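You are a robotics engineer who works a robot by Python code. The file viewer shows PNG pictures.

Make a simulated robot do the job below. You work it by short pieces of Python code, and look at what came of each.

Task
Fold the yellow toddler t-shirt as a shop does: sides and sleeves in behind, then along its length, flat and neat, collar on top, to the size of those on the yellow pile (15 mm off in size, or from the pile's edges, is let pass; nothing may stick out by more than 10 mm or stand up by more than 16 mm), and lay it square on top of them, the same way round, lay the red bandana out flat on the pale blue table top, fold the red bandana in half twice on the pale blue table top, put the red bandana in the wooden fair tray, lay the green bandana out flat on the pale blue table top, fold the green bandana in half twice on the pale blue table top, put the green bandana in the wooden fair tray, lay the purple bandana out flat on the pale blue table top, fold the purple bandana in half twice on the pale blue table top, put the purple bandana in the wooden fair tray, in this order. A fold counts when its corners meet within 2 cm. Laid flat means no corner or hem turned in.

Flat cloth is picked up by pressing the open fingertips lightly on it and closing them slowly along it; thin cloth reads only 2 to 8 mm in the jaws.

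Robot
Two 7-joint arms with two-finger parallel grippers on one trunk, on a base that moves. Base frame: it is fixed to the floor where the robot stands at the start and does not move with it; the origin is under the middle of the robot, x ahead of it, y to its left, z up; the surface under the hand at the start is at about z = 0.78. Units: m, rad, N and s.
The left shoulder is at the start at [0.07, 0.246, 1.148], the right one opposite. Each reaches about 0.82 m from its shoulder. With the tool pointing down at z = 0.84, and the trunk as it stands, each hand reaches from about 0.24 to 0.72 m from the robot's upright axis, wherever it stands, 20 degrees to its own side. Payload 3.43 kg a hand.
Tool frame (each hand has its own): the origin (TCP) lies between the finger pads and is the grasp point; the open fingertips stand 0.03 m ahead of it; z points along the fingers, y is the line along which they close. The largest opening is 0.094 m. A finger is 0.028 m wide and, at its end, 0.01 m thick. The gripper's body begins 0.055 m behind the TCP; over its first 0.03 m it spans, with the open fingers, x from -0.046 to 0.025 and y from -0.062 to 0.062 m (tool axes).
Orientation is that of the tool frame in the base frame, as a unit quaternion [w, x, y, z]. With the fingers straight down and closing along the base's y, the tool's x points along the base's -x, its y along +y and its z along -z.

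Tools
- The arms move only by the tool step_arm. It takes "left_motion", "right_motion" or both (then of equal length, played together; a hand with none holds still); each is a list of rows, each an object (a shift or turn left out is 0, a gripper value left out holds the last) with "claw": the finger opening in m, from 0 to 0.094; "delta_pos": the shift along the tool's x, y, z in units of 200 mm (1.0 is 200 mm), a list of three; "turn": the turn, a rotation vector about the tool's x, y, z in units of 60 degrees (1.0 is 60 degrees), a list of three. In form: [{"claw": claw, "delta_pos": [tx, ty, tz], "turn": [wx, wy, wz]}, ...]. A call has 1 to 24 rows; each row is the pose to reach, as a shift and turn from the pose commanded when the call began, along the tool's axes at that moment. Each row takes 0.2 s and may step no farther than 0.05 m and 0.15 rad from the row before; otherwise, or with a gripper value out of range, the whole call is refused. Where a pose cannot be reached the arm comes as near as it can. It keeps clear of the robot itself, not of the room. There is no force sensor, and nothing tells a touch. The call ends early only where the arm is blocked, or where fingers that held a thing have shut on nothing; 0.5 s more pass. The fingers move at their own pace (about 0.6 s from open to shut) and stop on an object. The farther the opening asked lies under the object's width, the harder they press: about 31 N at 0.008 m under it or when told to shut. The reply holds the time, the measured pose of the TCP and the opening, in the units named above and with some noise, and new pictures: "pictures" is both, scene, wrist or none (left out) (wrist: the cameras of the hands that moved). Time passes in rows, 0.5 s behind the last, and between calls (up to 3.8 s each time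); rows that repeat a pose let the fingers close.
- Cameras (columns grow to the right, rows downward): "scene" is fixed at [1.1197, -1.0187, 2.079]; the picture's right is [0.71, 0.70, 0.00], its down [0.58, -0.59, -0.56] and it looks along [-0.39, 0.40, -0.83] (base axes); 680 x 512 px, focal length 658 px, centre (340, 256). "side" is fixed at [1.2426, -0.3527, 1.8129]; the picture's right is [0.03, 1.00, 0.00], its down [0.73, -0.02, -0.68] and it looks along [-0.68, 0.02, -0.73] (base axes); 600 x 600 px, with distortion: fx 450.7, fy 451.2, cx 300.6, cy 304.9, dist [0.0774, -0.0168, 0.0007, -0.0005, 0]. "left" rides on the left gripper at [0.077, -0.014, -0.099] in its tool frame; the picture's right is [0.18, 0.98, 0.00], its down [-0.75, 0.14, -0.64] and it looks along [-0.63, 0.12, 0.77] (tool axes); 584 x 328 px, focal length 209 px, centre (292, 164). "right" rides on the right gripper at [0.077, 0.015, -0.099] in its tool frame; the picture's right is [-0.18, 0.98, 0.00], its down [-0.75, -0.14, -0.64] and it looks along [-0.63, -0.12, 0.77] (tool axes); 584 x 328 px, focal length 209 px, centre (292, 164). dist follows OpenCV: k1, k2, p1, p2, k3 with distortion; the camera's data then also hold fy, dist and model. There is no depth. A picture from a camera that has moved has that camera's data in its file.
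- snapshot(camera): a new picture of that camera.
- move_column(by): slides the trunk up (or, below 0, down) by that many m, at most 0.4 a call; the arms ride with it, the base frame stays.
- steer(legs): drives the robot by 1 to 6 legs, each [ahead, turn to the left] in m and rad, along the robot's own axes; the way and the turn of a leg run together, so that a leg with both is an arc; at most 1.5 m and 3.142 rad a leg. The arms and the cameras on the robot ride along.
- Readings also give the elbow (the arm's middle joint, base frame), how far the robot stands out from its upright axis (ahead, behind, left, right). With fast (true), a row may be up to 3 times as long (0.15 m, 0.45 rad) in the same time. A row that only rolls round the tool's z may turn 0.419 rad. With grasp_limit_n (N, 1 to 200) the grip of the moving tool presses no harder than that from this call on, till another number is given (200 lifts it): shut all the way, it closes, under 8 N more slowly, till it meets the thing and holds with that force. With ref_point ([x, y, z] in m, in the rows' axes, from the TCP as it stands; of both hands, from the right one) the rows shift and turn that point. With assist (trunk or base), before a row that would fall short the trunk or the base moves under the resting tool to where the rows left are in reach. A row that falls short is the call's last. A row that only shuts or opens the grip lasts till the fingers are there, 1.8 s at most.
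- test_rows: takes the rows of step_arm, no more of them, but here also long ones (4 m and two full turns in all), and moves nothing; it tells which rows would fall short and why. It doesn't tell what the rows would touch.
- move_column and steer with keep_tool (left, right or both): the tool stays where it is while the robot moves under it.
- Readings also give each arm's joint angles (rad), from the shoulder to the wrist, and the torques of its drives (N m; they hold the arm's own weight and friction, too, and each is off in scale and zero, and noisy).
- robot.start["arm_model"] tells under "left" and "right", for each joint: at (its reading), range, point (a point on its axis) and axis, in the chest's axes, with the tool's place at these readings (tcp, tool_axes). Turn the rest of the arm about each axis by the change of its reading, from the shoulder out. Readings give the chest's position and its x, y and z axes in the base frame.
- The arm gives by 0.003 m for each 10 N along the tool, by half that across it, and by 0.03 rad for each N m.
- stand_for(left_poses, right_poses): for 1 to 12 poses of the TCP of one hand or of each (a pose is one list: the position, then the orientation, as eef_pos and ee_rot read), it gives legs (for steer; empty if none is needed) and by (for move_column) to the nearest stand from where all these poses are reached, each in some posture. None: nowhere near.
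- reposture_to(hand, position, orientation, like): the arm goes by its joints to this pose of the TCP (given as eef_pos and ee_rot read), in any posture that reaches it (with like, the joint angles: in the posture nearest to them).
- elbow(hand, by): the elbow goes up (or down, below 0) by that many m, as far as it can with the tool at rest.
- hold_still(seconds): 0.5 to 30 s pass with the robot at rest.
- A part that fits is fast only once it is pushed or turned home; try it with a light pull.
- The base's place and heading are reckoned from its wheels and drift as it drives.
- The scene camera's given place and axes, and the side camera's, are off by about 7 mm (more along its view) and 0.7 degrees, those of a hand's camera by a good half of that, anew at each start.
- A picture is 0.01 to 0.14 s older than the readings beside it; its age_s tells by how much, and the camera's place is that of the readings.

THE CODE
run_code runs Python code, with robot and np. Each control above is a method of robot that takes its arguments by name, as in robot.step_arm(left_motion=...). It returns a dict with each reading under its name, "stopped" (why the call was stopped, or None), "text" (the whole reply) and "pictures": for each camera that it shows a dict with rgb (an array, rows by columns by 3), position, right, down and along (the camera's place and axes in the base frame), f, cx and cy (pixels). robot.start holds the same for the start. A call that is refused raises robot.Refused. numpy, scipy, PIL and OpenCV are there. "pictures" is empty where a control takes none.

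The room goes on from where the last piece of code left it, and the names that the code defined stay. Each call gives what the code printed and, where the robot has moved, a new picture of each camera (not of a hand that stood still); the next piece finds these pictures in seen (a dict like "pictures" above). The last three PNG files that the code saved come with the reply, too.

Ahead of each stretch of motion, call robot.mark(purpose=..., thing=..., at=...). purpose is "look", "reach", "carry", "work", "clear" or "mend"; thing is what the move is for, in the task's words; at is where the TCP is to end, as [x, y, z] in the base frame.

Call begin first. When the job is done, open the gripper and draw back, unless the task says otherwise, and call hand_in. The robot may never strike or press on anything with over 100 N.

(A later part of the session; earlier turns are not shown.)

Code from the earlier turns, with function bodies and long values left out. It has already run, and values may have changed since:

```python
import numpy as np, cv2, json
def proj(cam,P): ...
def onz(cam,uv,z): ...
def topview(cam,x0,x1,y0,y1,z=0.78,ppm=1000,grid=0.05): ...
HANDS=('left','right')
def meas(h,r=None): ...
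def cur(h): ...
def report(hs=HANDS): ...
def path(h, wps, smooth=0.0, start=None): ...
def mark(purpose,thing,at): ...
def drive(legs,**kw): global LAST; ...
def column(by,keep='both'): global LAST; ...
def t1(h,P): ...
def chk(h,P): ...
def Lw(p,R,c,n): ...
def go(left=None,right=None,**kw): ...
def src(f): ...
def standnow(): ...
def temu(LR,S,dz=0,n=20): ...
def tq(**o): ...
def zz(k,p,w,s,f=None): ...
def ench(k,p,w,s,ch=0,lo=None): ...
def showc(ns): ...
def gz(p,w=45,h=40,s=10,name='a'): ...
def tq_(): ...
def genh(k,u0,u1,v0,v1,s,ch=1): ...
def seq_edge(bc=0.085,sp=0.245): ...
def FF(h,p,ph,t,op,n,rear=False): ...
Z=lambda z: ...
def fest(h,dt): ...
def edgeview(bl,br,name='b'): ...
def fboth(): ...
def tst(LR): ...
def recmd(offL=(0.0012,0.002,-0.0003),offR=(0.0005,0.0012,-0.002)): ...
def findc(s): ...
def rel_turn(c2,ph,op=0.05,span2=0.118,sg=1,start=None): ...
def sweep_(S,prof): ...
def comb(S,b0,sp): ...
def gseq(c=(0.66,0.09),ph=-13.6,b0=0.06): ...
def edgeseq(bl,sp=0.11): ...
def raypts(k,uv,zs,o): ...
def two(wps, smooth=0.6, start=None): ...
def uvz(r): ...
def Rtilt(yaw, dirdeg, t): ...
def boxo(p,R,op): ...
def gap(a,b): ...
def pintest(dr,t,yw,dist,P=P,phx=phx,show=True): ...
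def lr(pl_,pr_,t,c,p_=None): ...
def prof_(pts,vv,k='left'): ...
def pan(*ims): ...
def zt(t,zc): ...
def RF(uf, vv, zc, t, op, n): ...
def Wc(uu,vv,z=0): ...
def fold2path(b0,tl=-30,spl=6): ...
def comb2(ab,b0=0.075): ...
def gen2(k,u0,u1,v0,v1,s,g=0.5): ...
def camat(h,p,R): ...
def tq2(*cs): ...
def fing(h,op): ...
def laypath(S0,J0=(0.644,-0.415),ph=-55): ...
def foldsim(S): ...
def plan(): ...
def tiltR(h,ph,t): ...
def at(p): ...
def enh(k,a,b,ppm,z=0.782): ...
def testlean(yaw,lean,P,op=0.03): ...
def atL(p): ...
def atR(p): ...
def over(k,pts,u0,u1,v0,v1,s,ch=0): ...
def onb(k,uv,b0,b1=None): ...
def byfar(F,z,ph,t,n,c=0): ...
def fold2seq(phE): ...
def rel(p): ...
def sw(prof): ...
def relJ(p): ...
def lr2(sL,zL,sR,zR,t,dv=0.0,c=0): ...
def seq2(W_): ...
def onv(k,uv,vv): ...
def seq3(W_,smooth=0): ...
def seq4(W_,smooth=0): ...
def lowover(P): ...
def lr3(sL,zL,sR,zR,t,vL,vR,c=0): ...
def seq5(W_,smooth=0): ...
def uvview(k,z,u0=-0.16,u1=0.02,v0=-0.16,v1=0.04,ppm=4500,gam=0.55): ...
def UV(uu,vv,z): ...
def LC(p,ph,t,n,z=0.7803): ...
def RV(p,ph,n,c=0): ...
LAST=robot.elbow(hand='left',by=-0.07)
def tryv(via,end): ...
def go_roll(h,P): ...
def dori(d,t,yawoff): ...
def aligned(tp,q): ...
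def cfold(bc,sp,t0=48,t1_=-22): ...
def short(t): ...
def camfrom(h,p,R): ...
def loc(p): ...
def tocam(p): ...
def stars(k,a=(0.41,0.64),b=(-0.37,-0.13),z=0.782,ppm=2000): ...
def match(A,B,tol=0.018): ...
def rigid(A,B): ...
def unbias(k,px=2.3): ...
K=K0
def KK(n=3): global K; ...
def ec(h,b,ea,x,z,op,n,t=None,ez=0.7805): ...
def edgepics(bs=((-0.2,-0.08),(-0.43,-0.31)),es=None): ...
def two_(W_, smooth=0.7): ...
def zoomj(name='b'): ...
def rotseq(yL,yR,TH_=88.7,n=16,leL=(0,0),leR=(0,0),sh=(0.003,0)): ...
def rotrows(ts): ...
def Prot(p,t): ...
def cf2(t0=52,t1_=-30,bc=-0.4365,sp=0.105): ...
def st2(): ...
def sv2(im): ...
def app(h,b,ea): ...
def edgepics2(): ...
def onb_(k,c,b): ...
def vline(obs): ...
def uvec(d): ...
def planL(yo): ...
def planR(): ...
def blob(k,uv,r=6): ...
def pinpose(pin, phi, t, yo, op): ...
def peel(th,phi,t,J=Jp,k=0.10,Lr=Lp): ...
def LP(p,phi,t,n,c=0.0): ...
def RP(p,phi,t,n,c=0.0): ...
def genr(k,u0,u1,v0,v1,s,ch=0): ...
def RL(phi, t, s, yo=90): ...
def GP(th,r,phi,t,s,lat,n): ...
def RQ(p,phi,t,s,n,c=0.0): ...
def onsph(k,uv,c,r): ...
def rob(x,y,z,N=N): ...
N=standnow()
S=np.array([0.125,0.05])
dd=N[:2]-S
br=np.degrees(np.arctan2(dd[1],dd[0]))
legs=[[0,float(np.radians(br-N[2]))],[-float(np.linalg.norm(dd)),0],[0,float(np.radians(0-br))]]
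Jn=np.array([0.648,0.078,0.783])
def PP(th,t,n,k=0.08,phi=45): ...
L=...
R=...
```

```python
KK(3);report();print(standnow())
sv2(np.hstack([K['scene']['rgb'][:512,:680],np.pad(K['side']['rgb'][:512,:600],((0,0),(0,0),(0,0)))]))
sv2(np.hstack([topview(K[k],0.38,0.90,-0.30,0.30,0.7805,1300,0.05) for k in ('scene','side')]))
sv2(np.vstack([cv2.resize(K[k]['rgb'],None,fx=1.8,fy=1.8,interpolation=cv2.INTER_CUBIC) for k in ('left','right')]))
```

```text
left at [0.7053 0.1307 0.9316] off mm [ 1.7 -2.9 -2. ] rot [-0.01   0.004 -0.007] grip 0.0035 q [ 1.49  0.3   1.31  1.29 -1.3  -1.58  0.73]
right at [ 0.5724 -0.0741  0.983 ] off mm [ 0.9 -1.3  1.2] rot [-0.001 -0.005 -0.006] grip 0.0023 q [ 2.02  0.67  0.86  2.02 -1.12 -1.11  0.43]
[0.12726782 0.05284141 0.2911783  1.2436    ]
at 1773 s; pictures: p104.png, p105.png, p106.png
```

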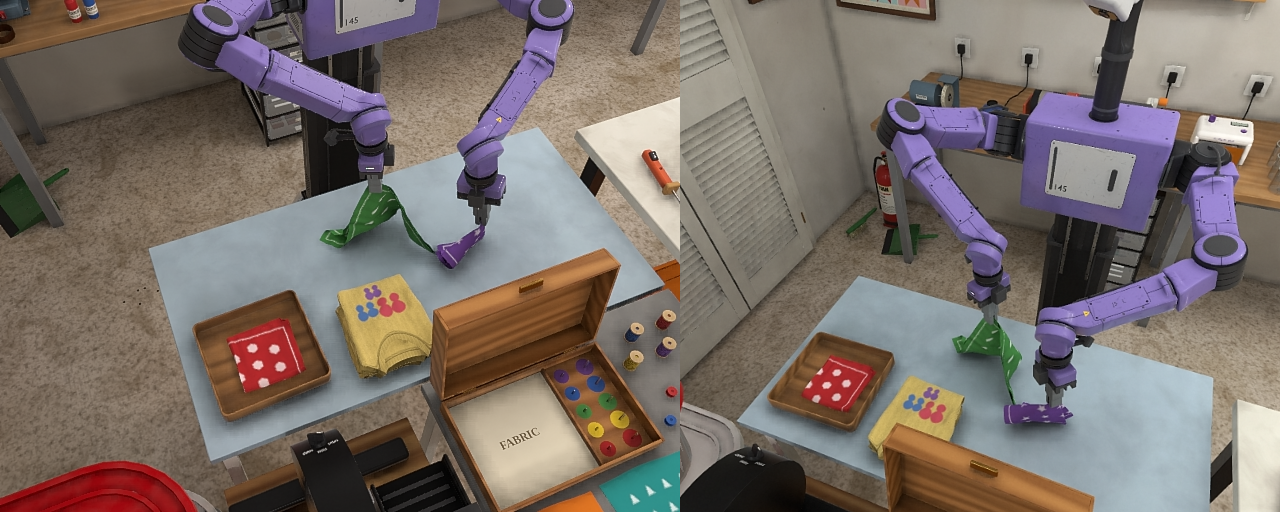

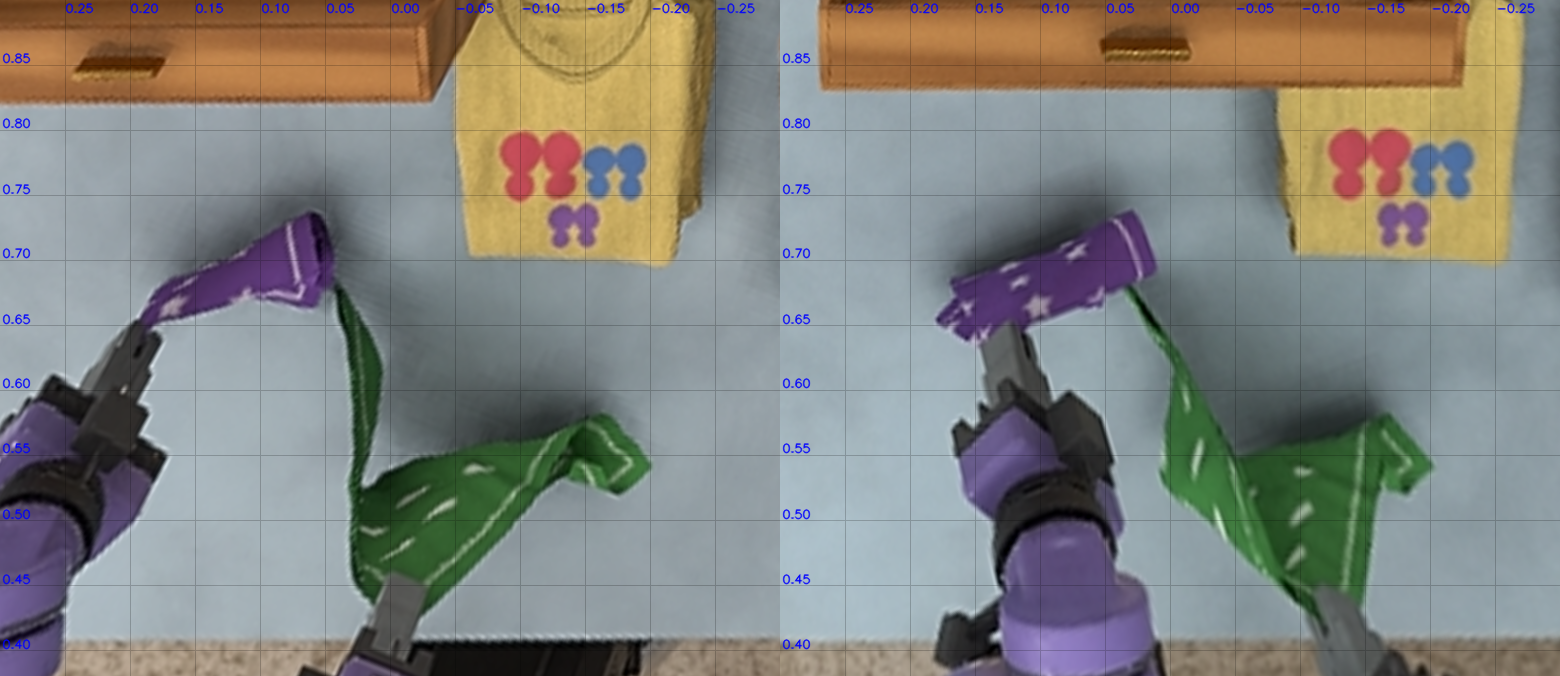

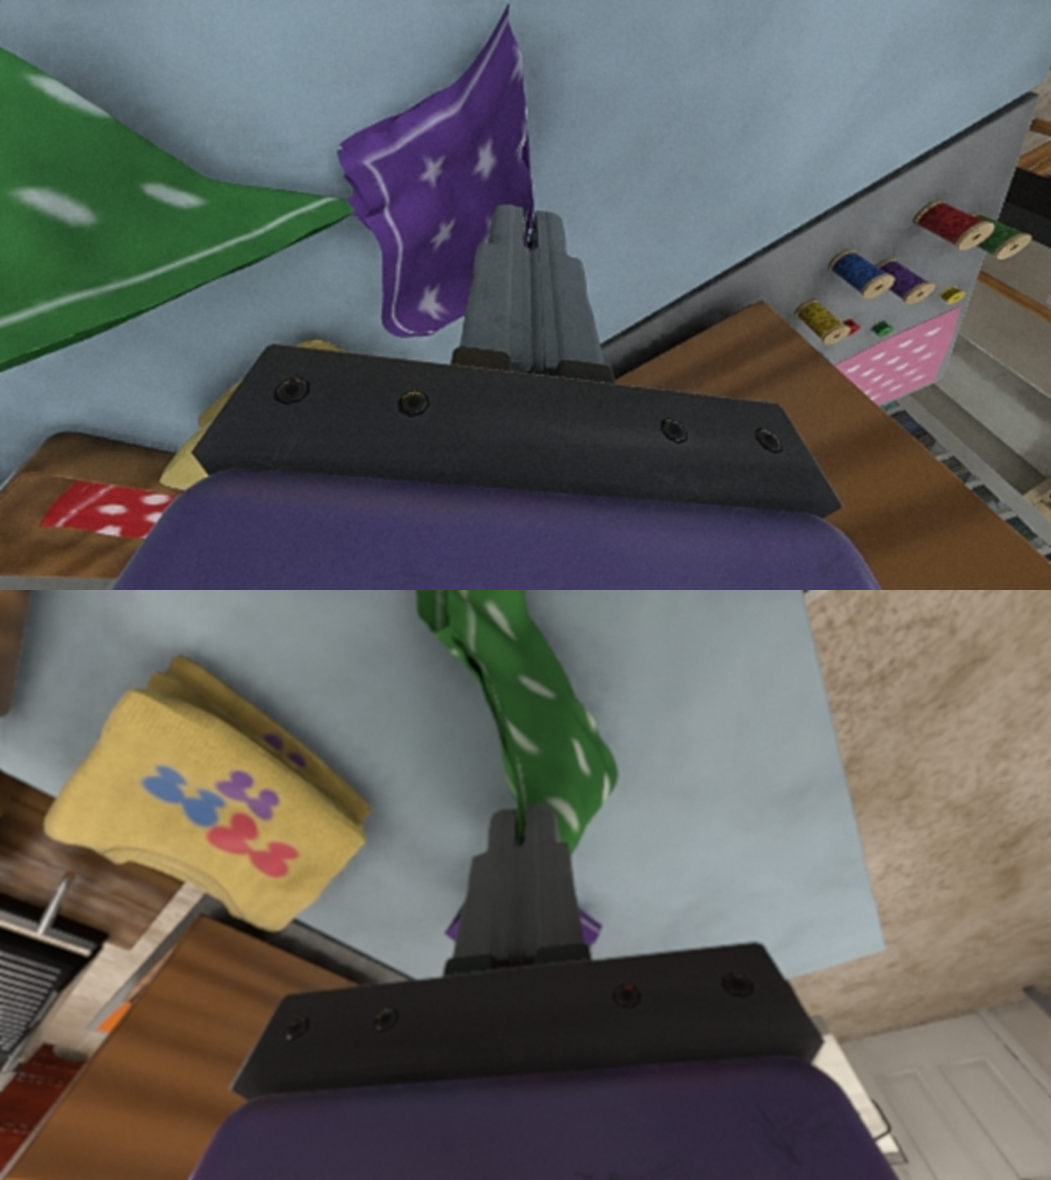

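```python
sv2(np.hstack([genh('scene',415,495,215,280,9),genh('side',305,405,375,440,9)]))
sv2(genh('left',170,330,0,200,5))
for uv in [(189,84),(196,116),(282,3),(218,186)]:
    print(uv,np.round(onz(K['left'],np.array(uv,float),0.785),3),np.round(onz(K['left'],np.array(uv,float),0.80),3))
print(Jn, K['left']['position'])
```

```text
(189, 84) [0.663 0.062 0.785] [0.66  0.068 0.8  ]
(196, 116) [0.691 0.037 0.785] [0.687 0.045 0.8  ]
(282, 3) [0.665 0.184 0.785] [0.663 0.183 0.8  ]
(218, 186) [ 0.79  -0.035  0.785] [ 0.78  -0.022  0.8  ]
[0.648 0.078 0.783] [0.62854821 0.16288549 1.0251421 ]
at 1773 s; pictures: p107.png, p108.png
```

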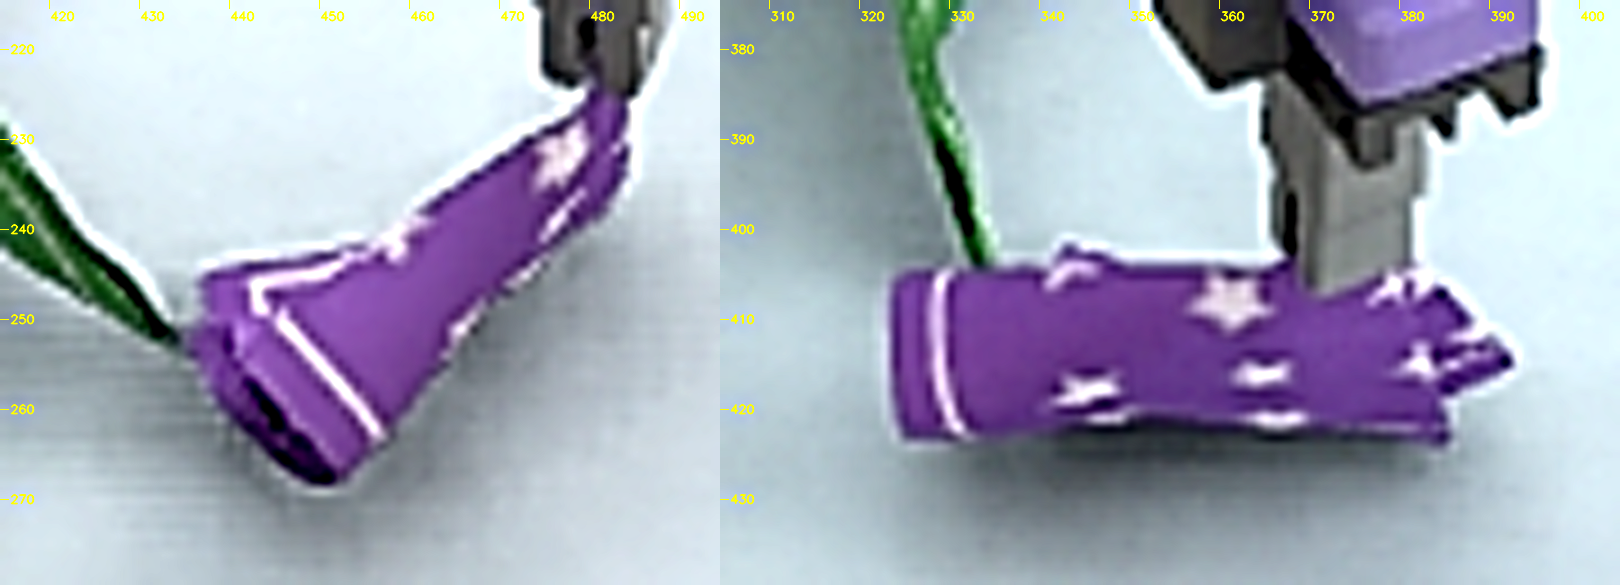

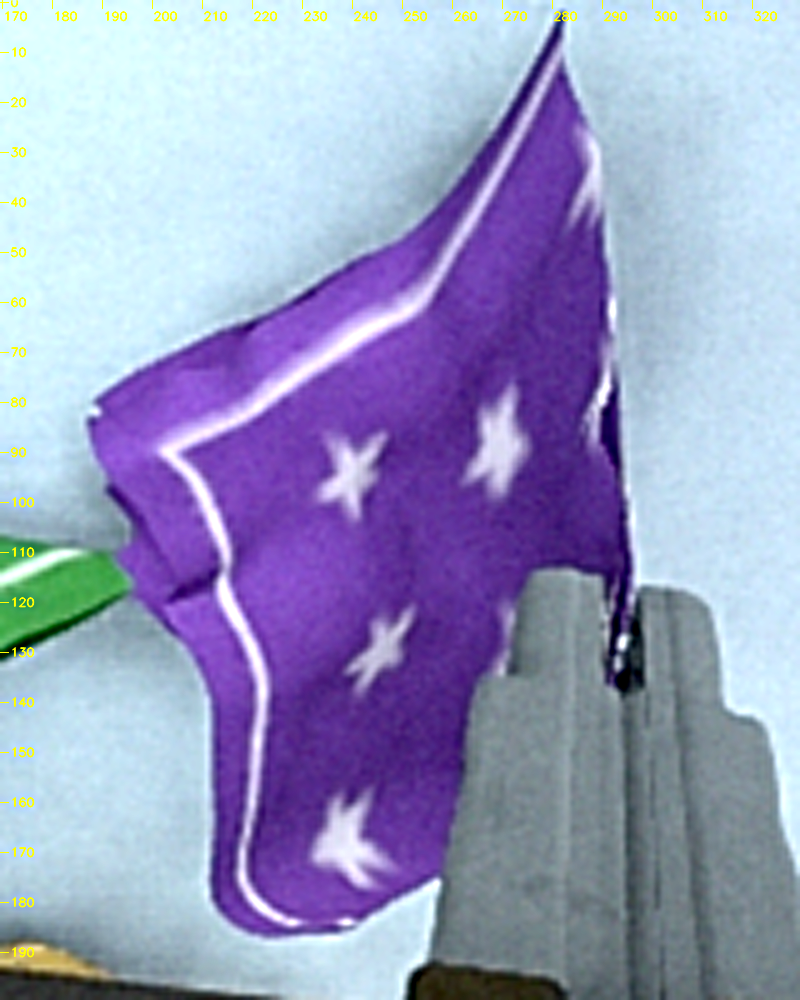

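```python
print('top tip',tq(left=(188,82),scene=(436,245),side=(342,402)))
print('J',tq(left=(195,115),scene=(434,252.5)))
print('left side corner',tq(left=(282,3),side=(392,414.5)))
print('right side bend',tq(left=(220,186),scene=(451,267),side=(325,423)))
print('green near J',tq(left=(186,110),scene=(430,250)))
for h in HANDS:
    p,R=meas(h);t=p+R[:,2]*0.03
    print(h,np.round(t,3),proj(K['scene'],t),proj(K['side'],t))
sv2(np.hstack([genh('scene',300,460,170,270,6),genh('side',255,365,305,405,6)]))
sv2(genh('left',0,230,0,230,4))
```

```text
top tip (array([0.6614, 0.0543, 0.7769]), [4.5, 3.2, 6.0])
J (array([0.6864, 0.0382, 0.7904]), [2.6, 2.6])
left side corner (array([0.6634, 0.1797, 0.7994]), [3.1, 3.1])
right side bend (array([0.7606, 0.028 , 0.8411]), [15.6, 6.3, 9.7])
green near J (array([0.676 , 0.0341, 0.7882]), [3.7, 3.7])
left [0.71  0.135 0.902] [483.70642965 219.56975002] [375.95631476 402.4776391 ]
right [ 0.574 -0.071  0.953] [377.0272812  188.39141794] [311.99993413 320.48956159]
at 1773 s; pictures: p109.png, p110.png
```

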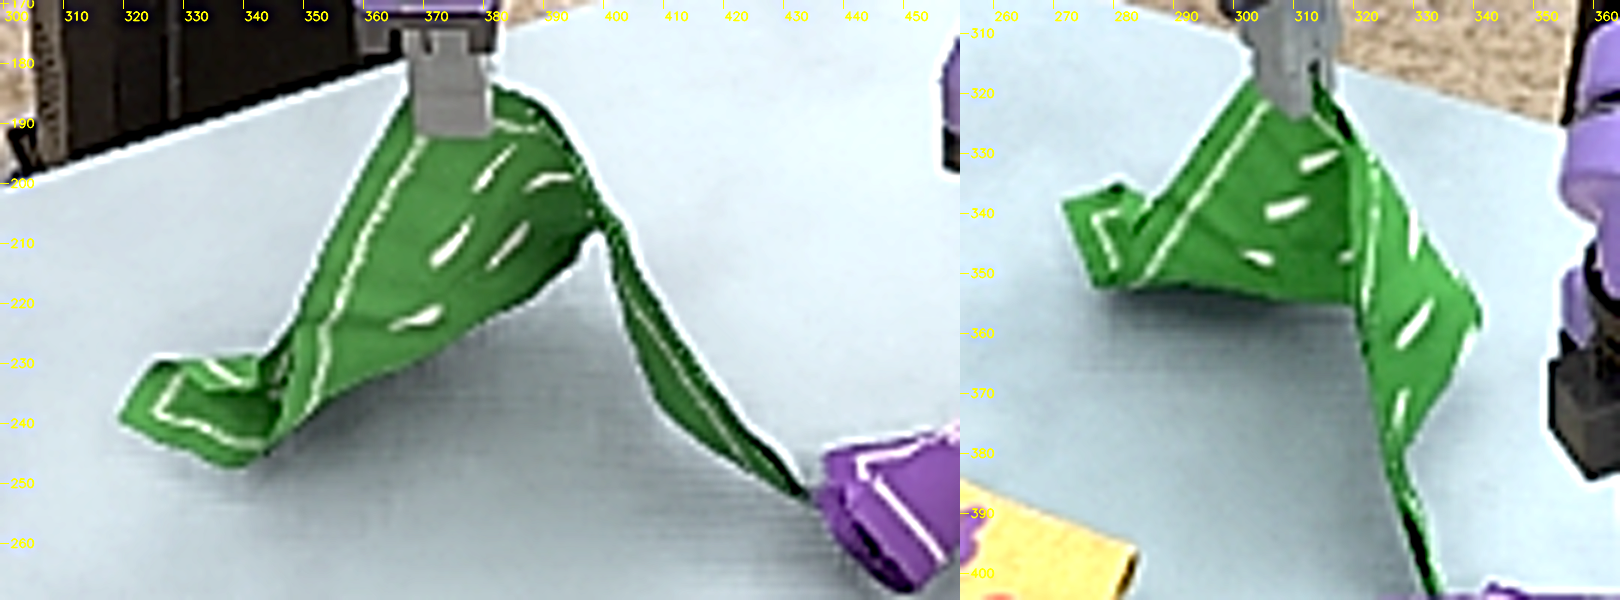

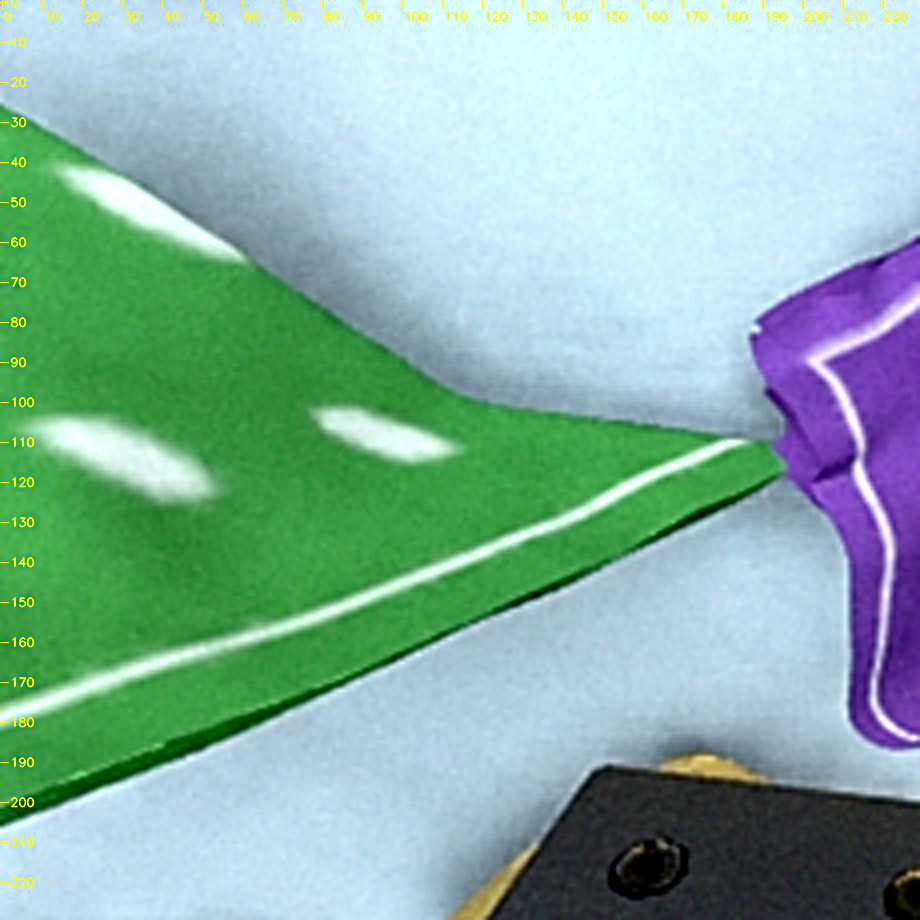

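```python
pR,RR,_=cur('right');tR=pR+RR[:,2]*0.03
L=path('left',[LP((0.708,0.118,0.912),45,12,3),LP((0.700,0.066,0.945),45,8,7)],0.7)
R=path('right',[Lw(tR+np.array([0.0,0.0,-0.055]),RR,0.0,6),Lw(tR+np.array([0.0,0.0,-0.055]),RR,0.0,4)],0.7)
print(tst((L,R))[:300],gap(L[-1],R[-1]))
mark('mend','purple bandana',L[-1][0]);go(L,R)
KK(3)
sv2(np.hstack([genh('scene',305,495,170,280,5),genh('side',255,405,320,430,5)]))
sv2(np.vstack([cv2.resize(K[k]['rgb'][:230,60:500],None,fx=2.6,fy=2.6,interpolation=cv2.INTER_CUBIC) for k in ('left','right')]))
```

```text
every row is in reach 0.062
left at [0.698  0.0607 0.9733] off mm [ 1.  -2.3 -1.4] rot [-0.008  0.005 -0.007] grip 0.0035 q [ 1.54  0.13  1.36  1.17 -1.14 -1.67  0.77]
right at [ 0.572  -0.0743  0.9283] off mm [ 0.5 -1.5  1.5] rot [ 0.    -0.007 -0.006] grip 0.0023 q [ 1.9   0.62  0.83  1.96 -1.27 -1.01  0.44]
at 1776 s; pictures: scene, right, left, side, p111.png, p112.png
```

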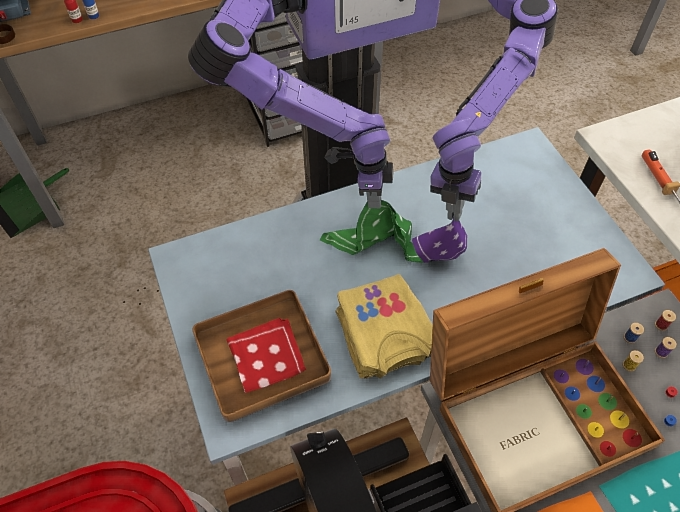

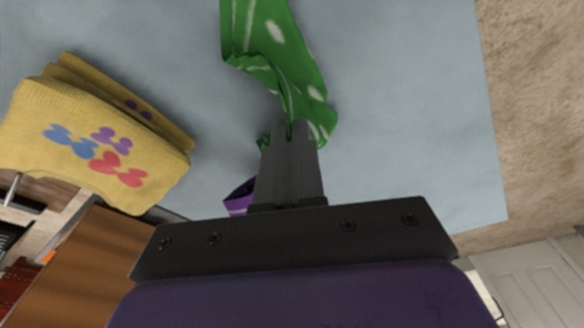

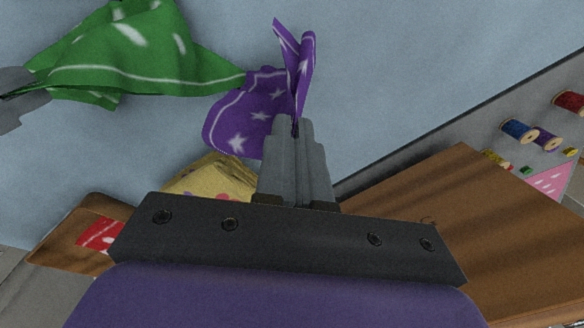

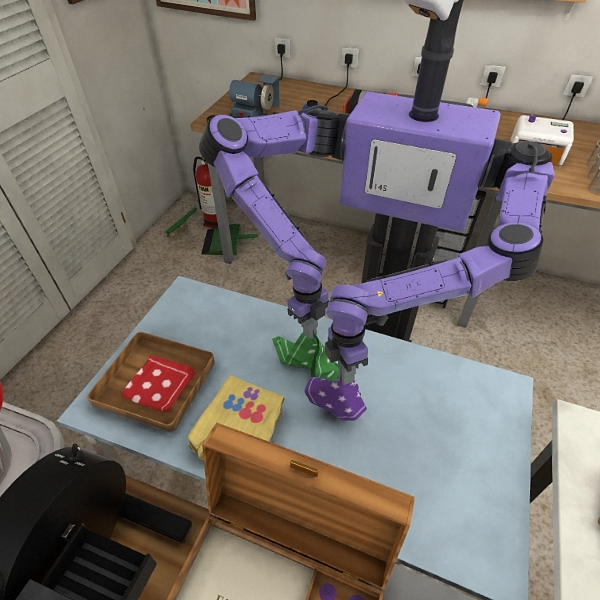

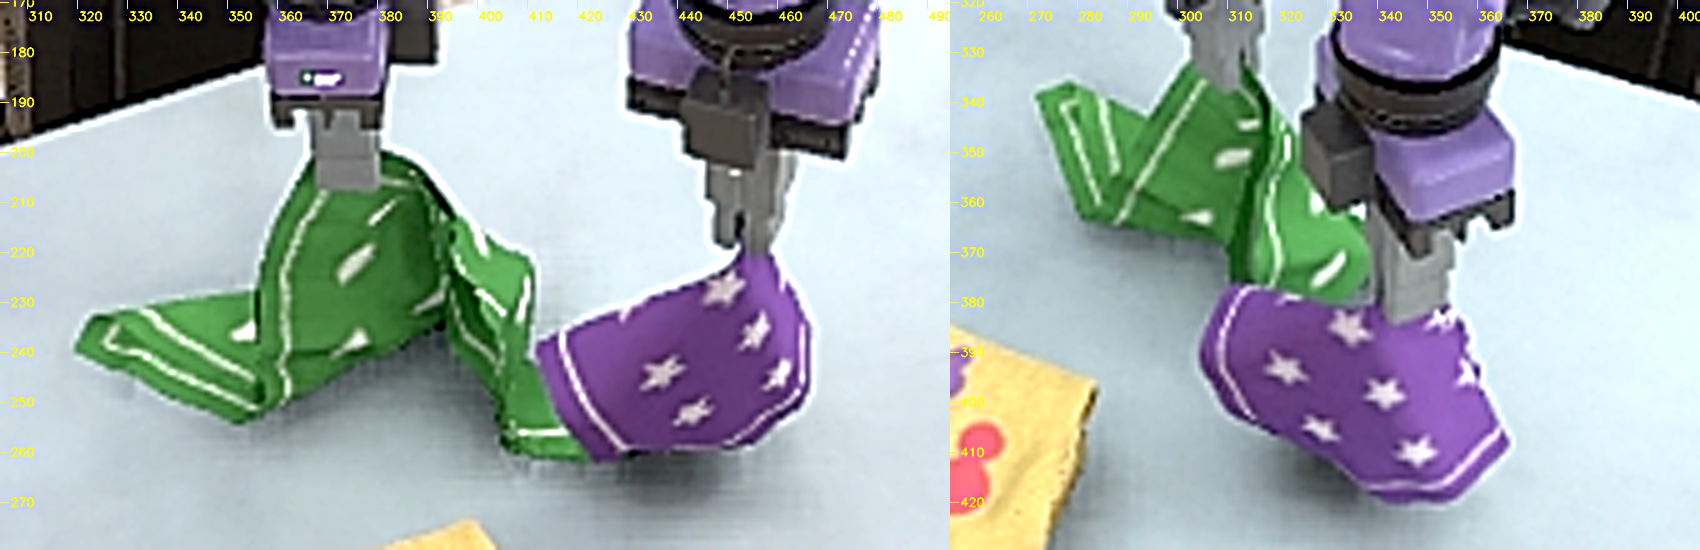

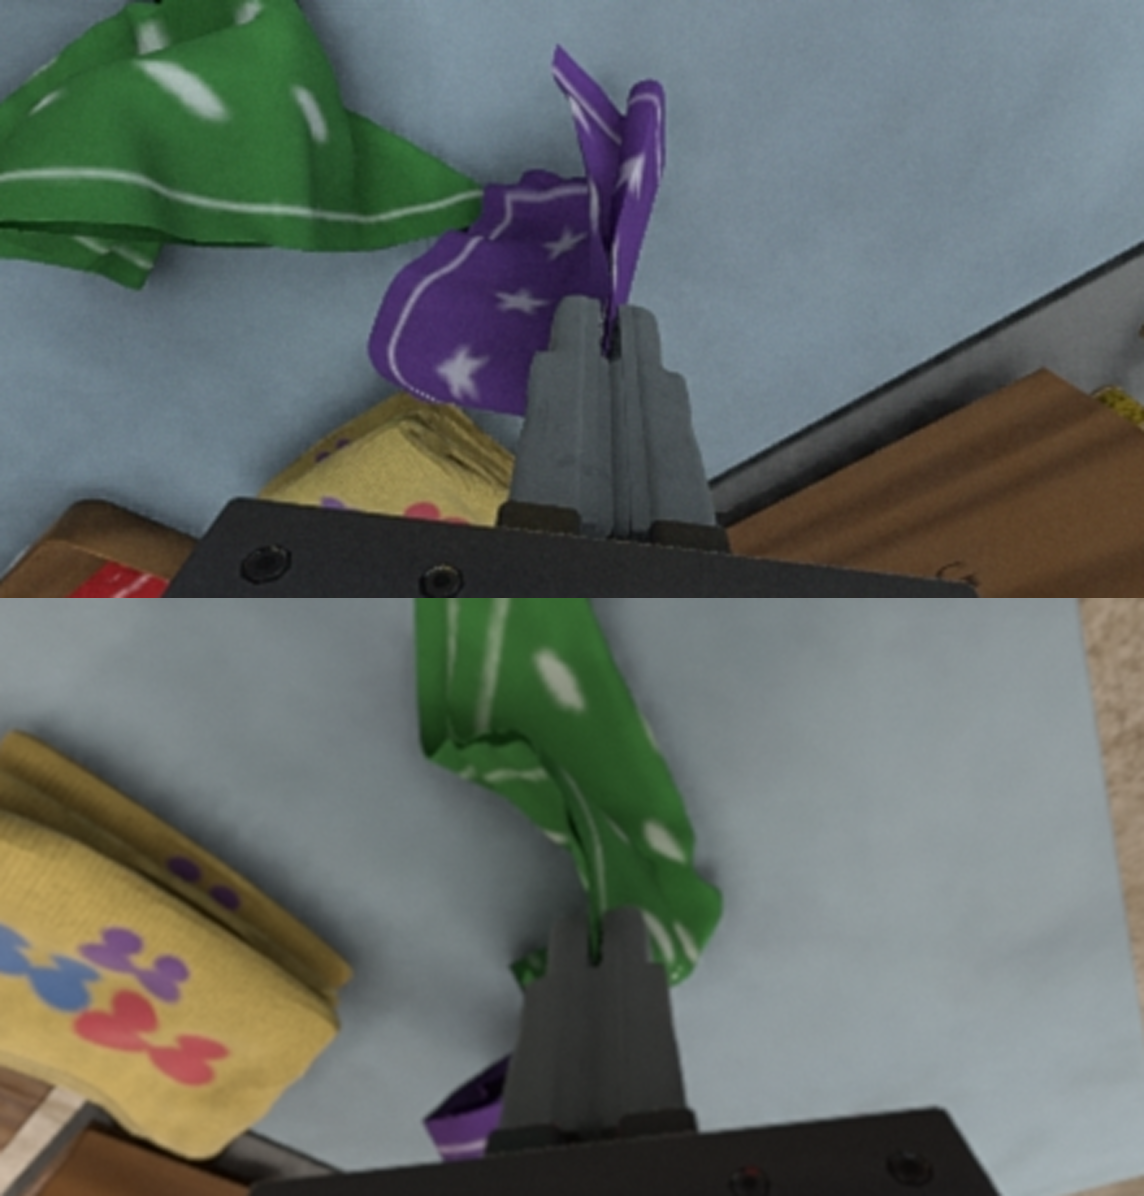

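```python
KK(5)
sv2(genh('left',215,325,40,130,11))
for uv in [(246,71),(246,86),(266,66),(256,76),(250,91)]:
    print(uv,np.round(onz(K['left'],np.array(uv,float),0.785),3))
```

```text
(246, 71) [0.683 0.03  0.785]
(246, 86) [0.697 0.017 0.785]
(266, 66) [0.694 0.054 0.785]
(256, 76) [0.695 0.036 0.785]
(250, 91) [0.705 0.017 0.785]
at 1776 s; pictures: p113.png
```

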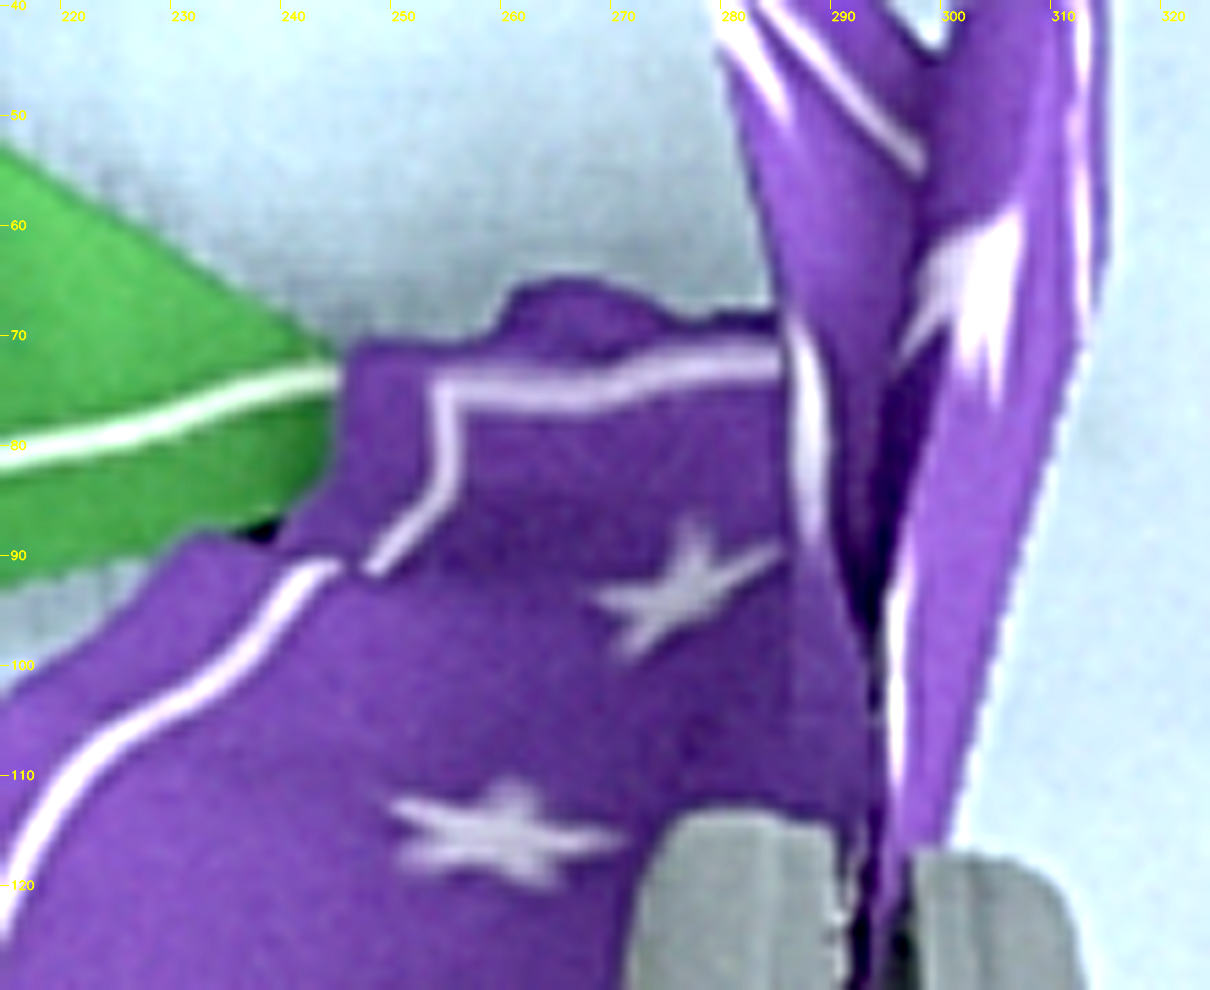

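```python
Jn=np.array([0.685,0.033,0.783])
def PP(th,t,n,k=0.05,phi=45,r0=0.163):
    r=r0*(1-k*np.sin(np.radians(2*th)));return LP(Jn+r*(np.cos(np.radians(th))*uvec(47)+Z(np.sin(np.radians(th)))),phi,t,n)
L=path('left',[PP(65,8,4),PP(45,5,4),PP(28,2,4),PP(14,0,3),PP(3,0,3)],0.7)
R=[cur('right')]*len(L)
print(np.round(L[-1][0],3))
print(tst((L,R))[:300])
for S,dz in [((0.157,0.048,-15),0),((0.18,0.046,-12),0),((0.157,0.048,-15),-0.06),((0.20,0.044,-15),0)]:
    print(S,dz,temu((L,R),S,dz)[:200])
print(src(column))
```

```text
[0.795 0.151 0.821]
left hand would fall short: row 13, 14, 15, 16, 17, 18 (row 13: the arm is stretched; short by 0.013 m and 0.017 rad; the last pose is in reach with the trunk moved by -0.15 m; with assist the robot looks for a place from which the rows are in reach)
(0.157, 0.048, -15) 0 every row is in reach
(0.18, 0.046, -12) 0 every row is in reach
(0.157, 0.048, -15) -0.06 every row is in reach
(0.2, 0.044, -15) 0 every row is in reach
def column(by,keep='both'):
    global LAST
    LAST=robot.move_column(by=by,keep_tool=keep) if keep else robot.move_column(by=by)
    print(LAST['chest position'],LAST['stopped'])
at 1776 s; pictures: scene, side
```

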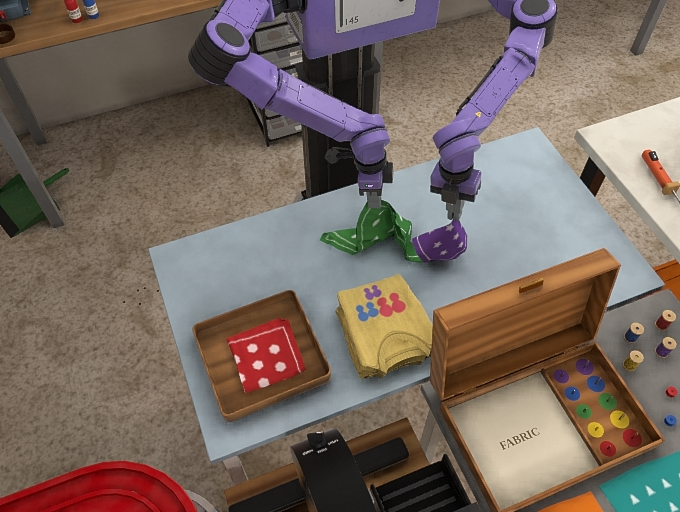

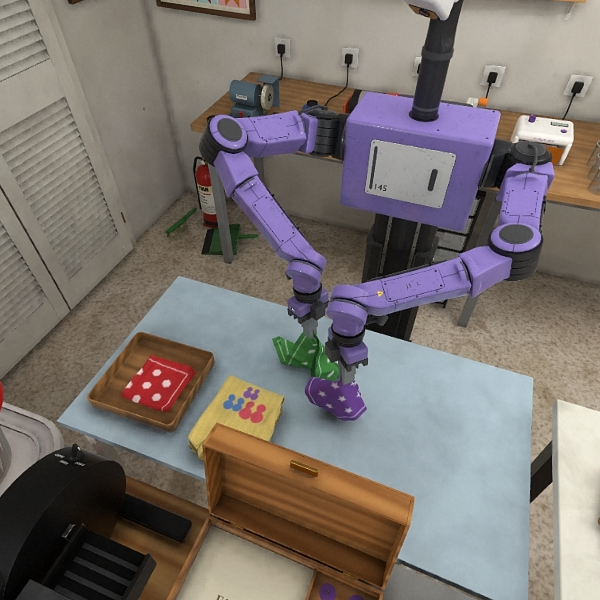

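```python
mark('carry','purple bandana',L[-1][0])
drive([[0.03,-0.26]],keep_tool='both');print(standnow())
L=path('left',[PP(65,8,4),PP(45,5,4),PP(28,2,4)],0.7)
print(t1('left',L));go(L)
KK(3)
sv2(np.hstack([genh('scene',395,535,200,290,6),genh('side',295,435,370,460,6)]))
sv2(genh('left',100,360,0,200,4))
```

```text
[0.1661, -0.0126, -0.663] [0.56, 0.27, 0.47, 0.38]
left at [0.6976 0.0638 0.9734] off mm [ 0.6  0.8 -1.3] rot [-0.011  0.003 -0.007] grip 0.0035 q [ 1.63  0.63  1.28  1.69 -1.18 -1.63  1.03]
right at [ 0.5726 -0.0717  0.928 ] off mm [1.1 1.  1.2] rot [-0.005 -0.001 -0.007] grip 0.0023 q [ 1.81  0.29  0.96  1.8  -1.17 -1.05  0.36]
[  0.15648939   0.0490731  -14.31132785   1.2429    ]
every row is in reach
left at [0.7786 0.1332 0.8837] off mm [ 0.2  0.1 -2.6] rot [-0.009  0.001 -0.007] grip 0.0035 q [ 1.41  0.65  1.32  1.28 -1.23 -1.42  0.53]
at 1783 s; pictures: scene, left, side, p114.png, p115.png
```

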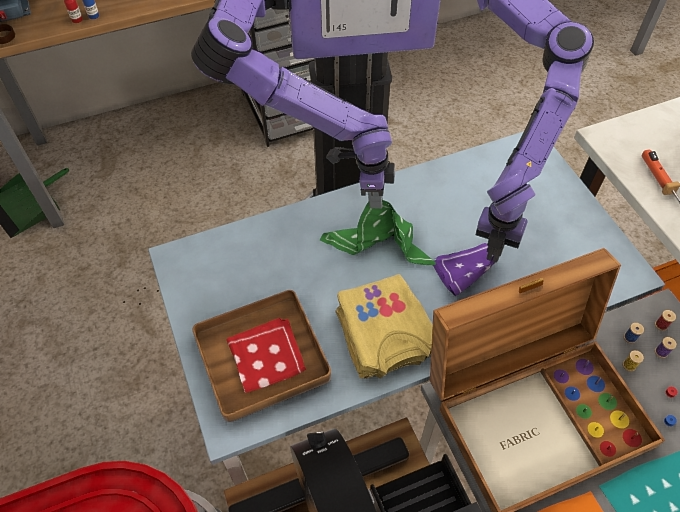

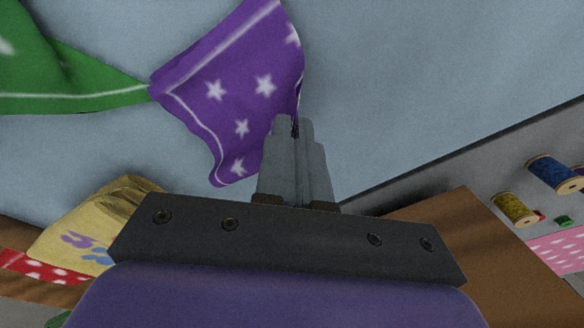

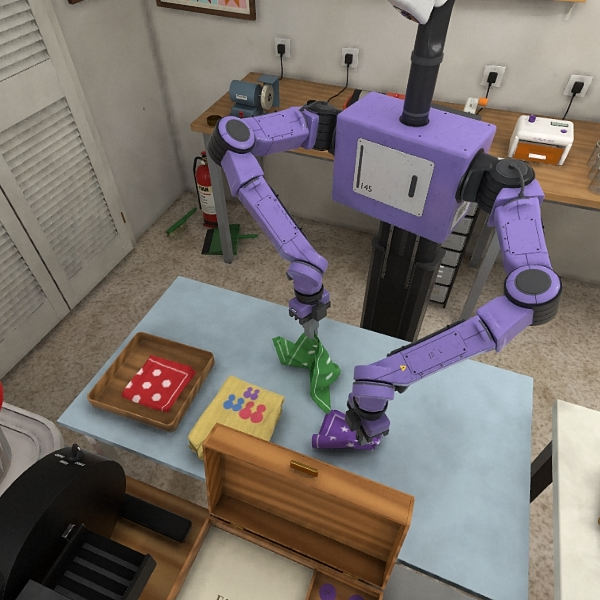

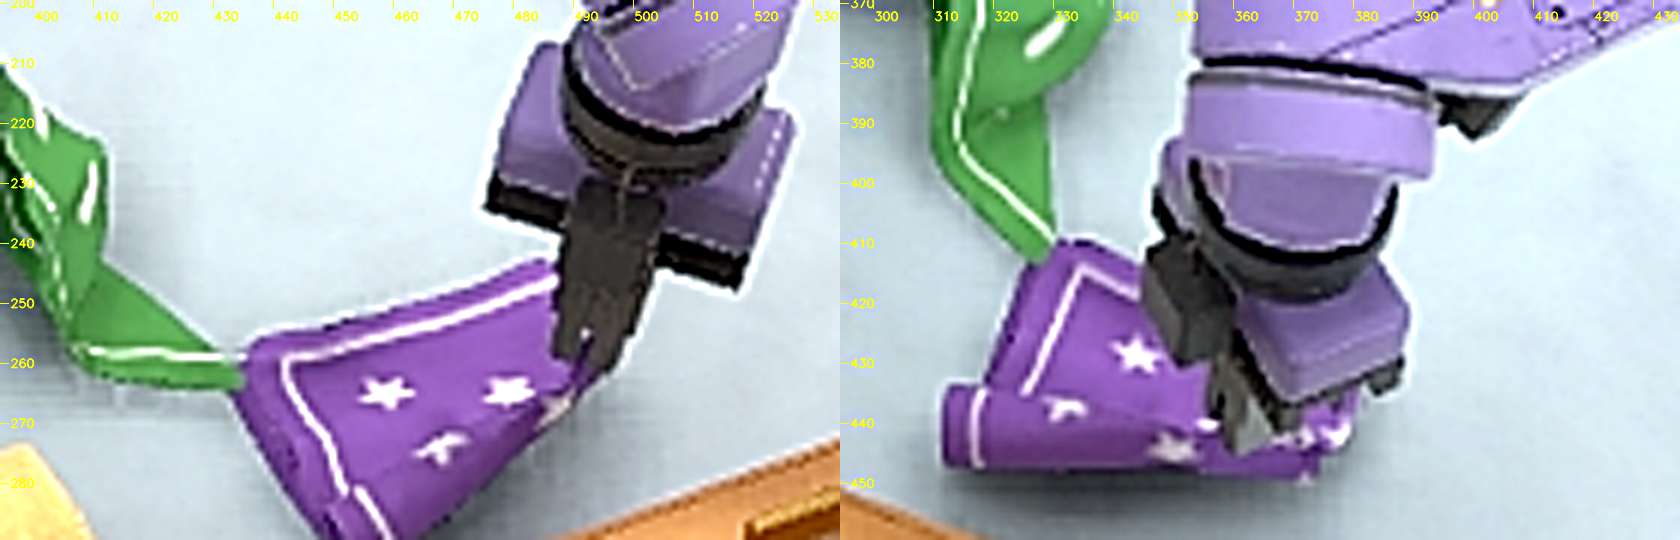

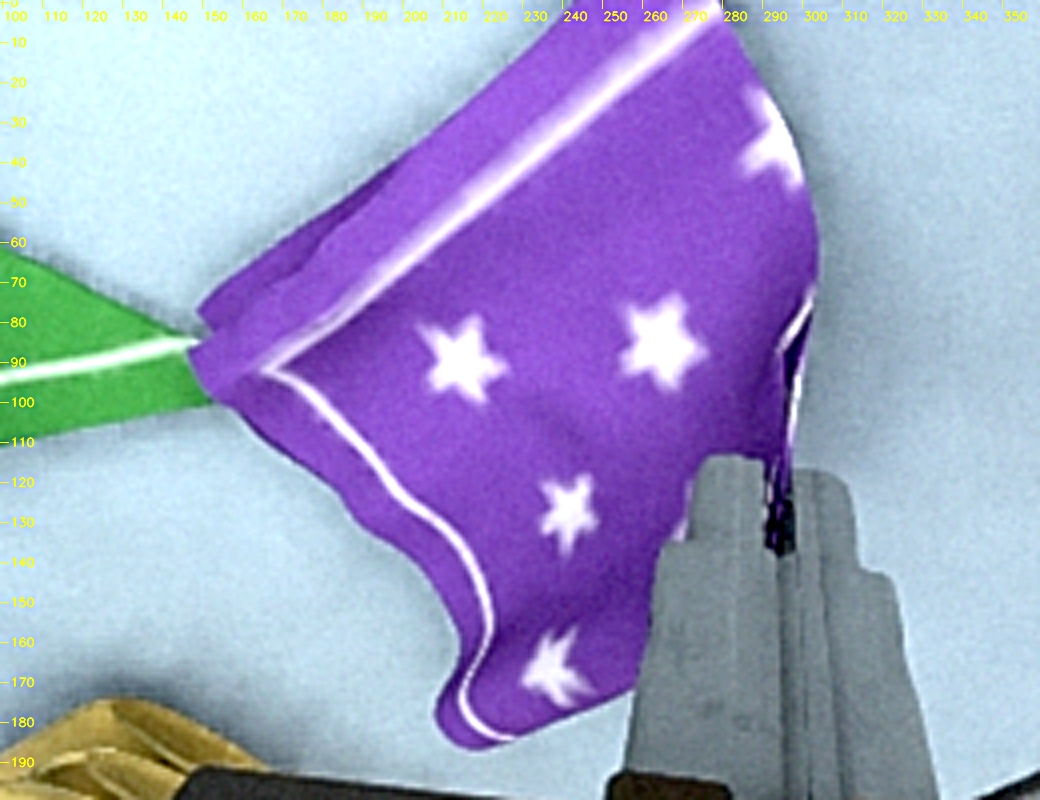

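```python
sv2(np.hstack([genh('scene',425,505,245,305,10),genh('side',300,390,400,460,10)]))
print(tq(scene=(455,294),side=(312,447)),tq(scene=(450,280),side=(313,434),left=(208,178)))
print(np.round(onz(K['scene'],np.array([455,295.]),0.783),3),np.round(onz(K['side'],np.array([312,447.]),0.783),3))
print('tip',tq(scene=(435,257),side=(329,410),left=(148,85)))
```

```text
(array([0.8171, 0.0222, 0.808 ]), [2.2, 2.2]) (array([0.7905, 0.0197, 0.8222]), [5.9, 6.1, 2.8])
[0.805 0.031 0.783] [0.808 0.019 0.783]
tip (array([0.6979, 0.0311, 0.7849]), [4.9, 6.6, 3.2])
at 1783 s; pictures: p116.png
```

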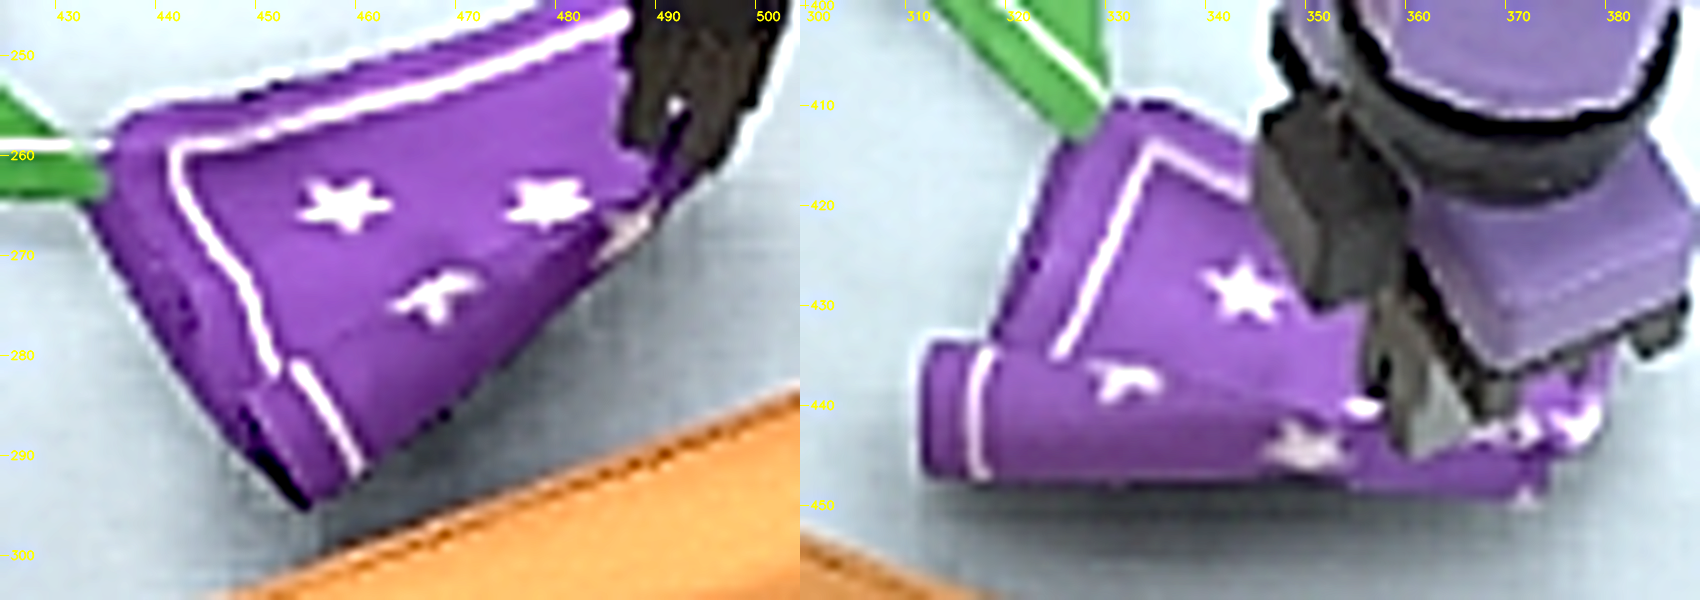

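```python
e=Jn+0.163*uvec(47)
for tt in (-15,-10,-5,0):
    L=path('left',[PP(14,tt/2,3),PP(3.5,tt,3),LP(e+0.010*uvec(47)+Z(0.011),45,tt,3,0.022),LP(e+0.040*uvec(47)+Z(0.018),45,tt+6,3,0.022),LP(e+0.040*uvec(47)+Z(0.07),45,tt+12,3,0.03)],0.5)
    r=t1('left',L);print(tt,r[:160])
    if r.startswith('every'):break
```

```text
-15 every row is in reach
at 1783 s; pictures: scene, side
```

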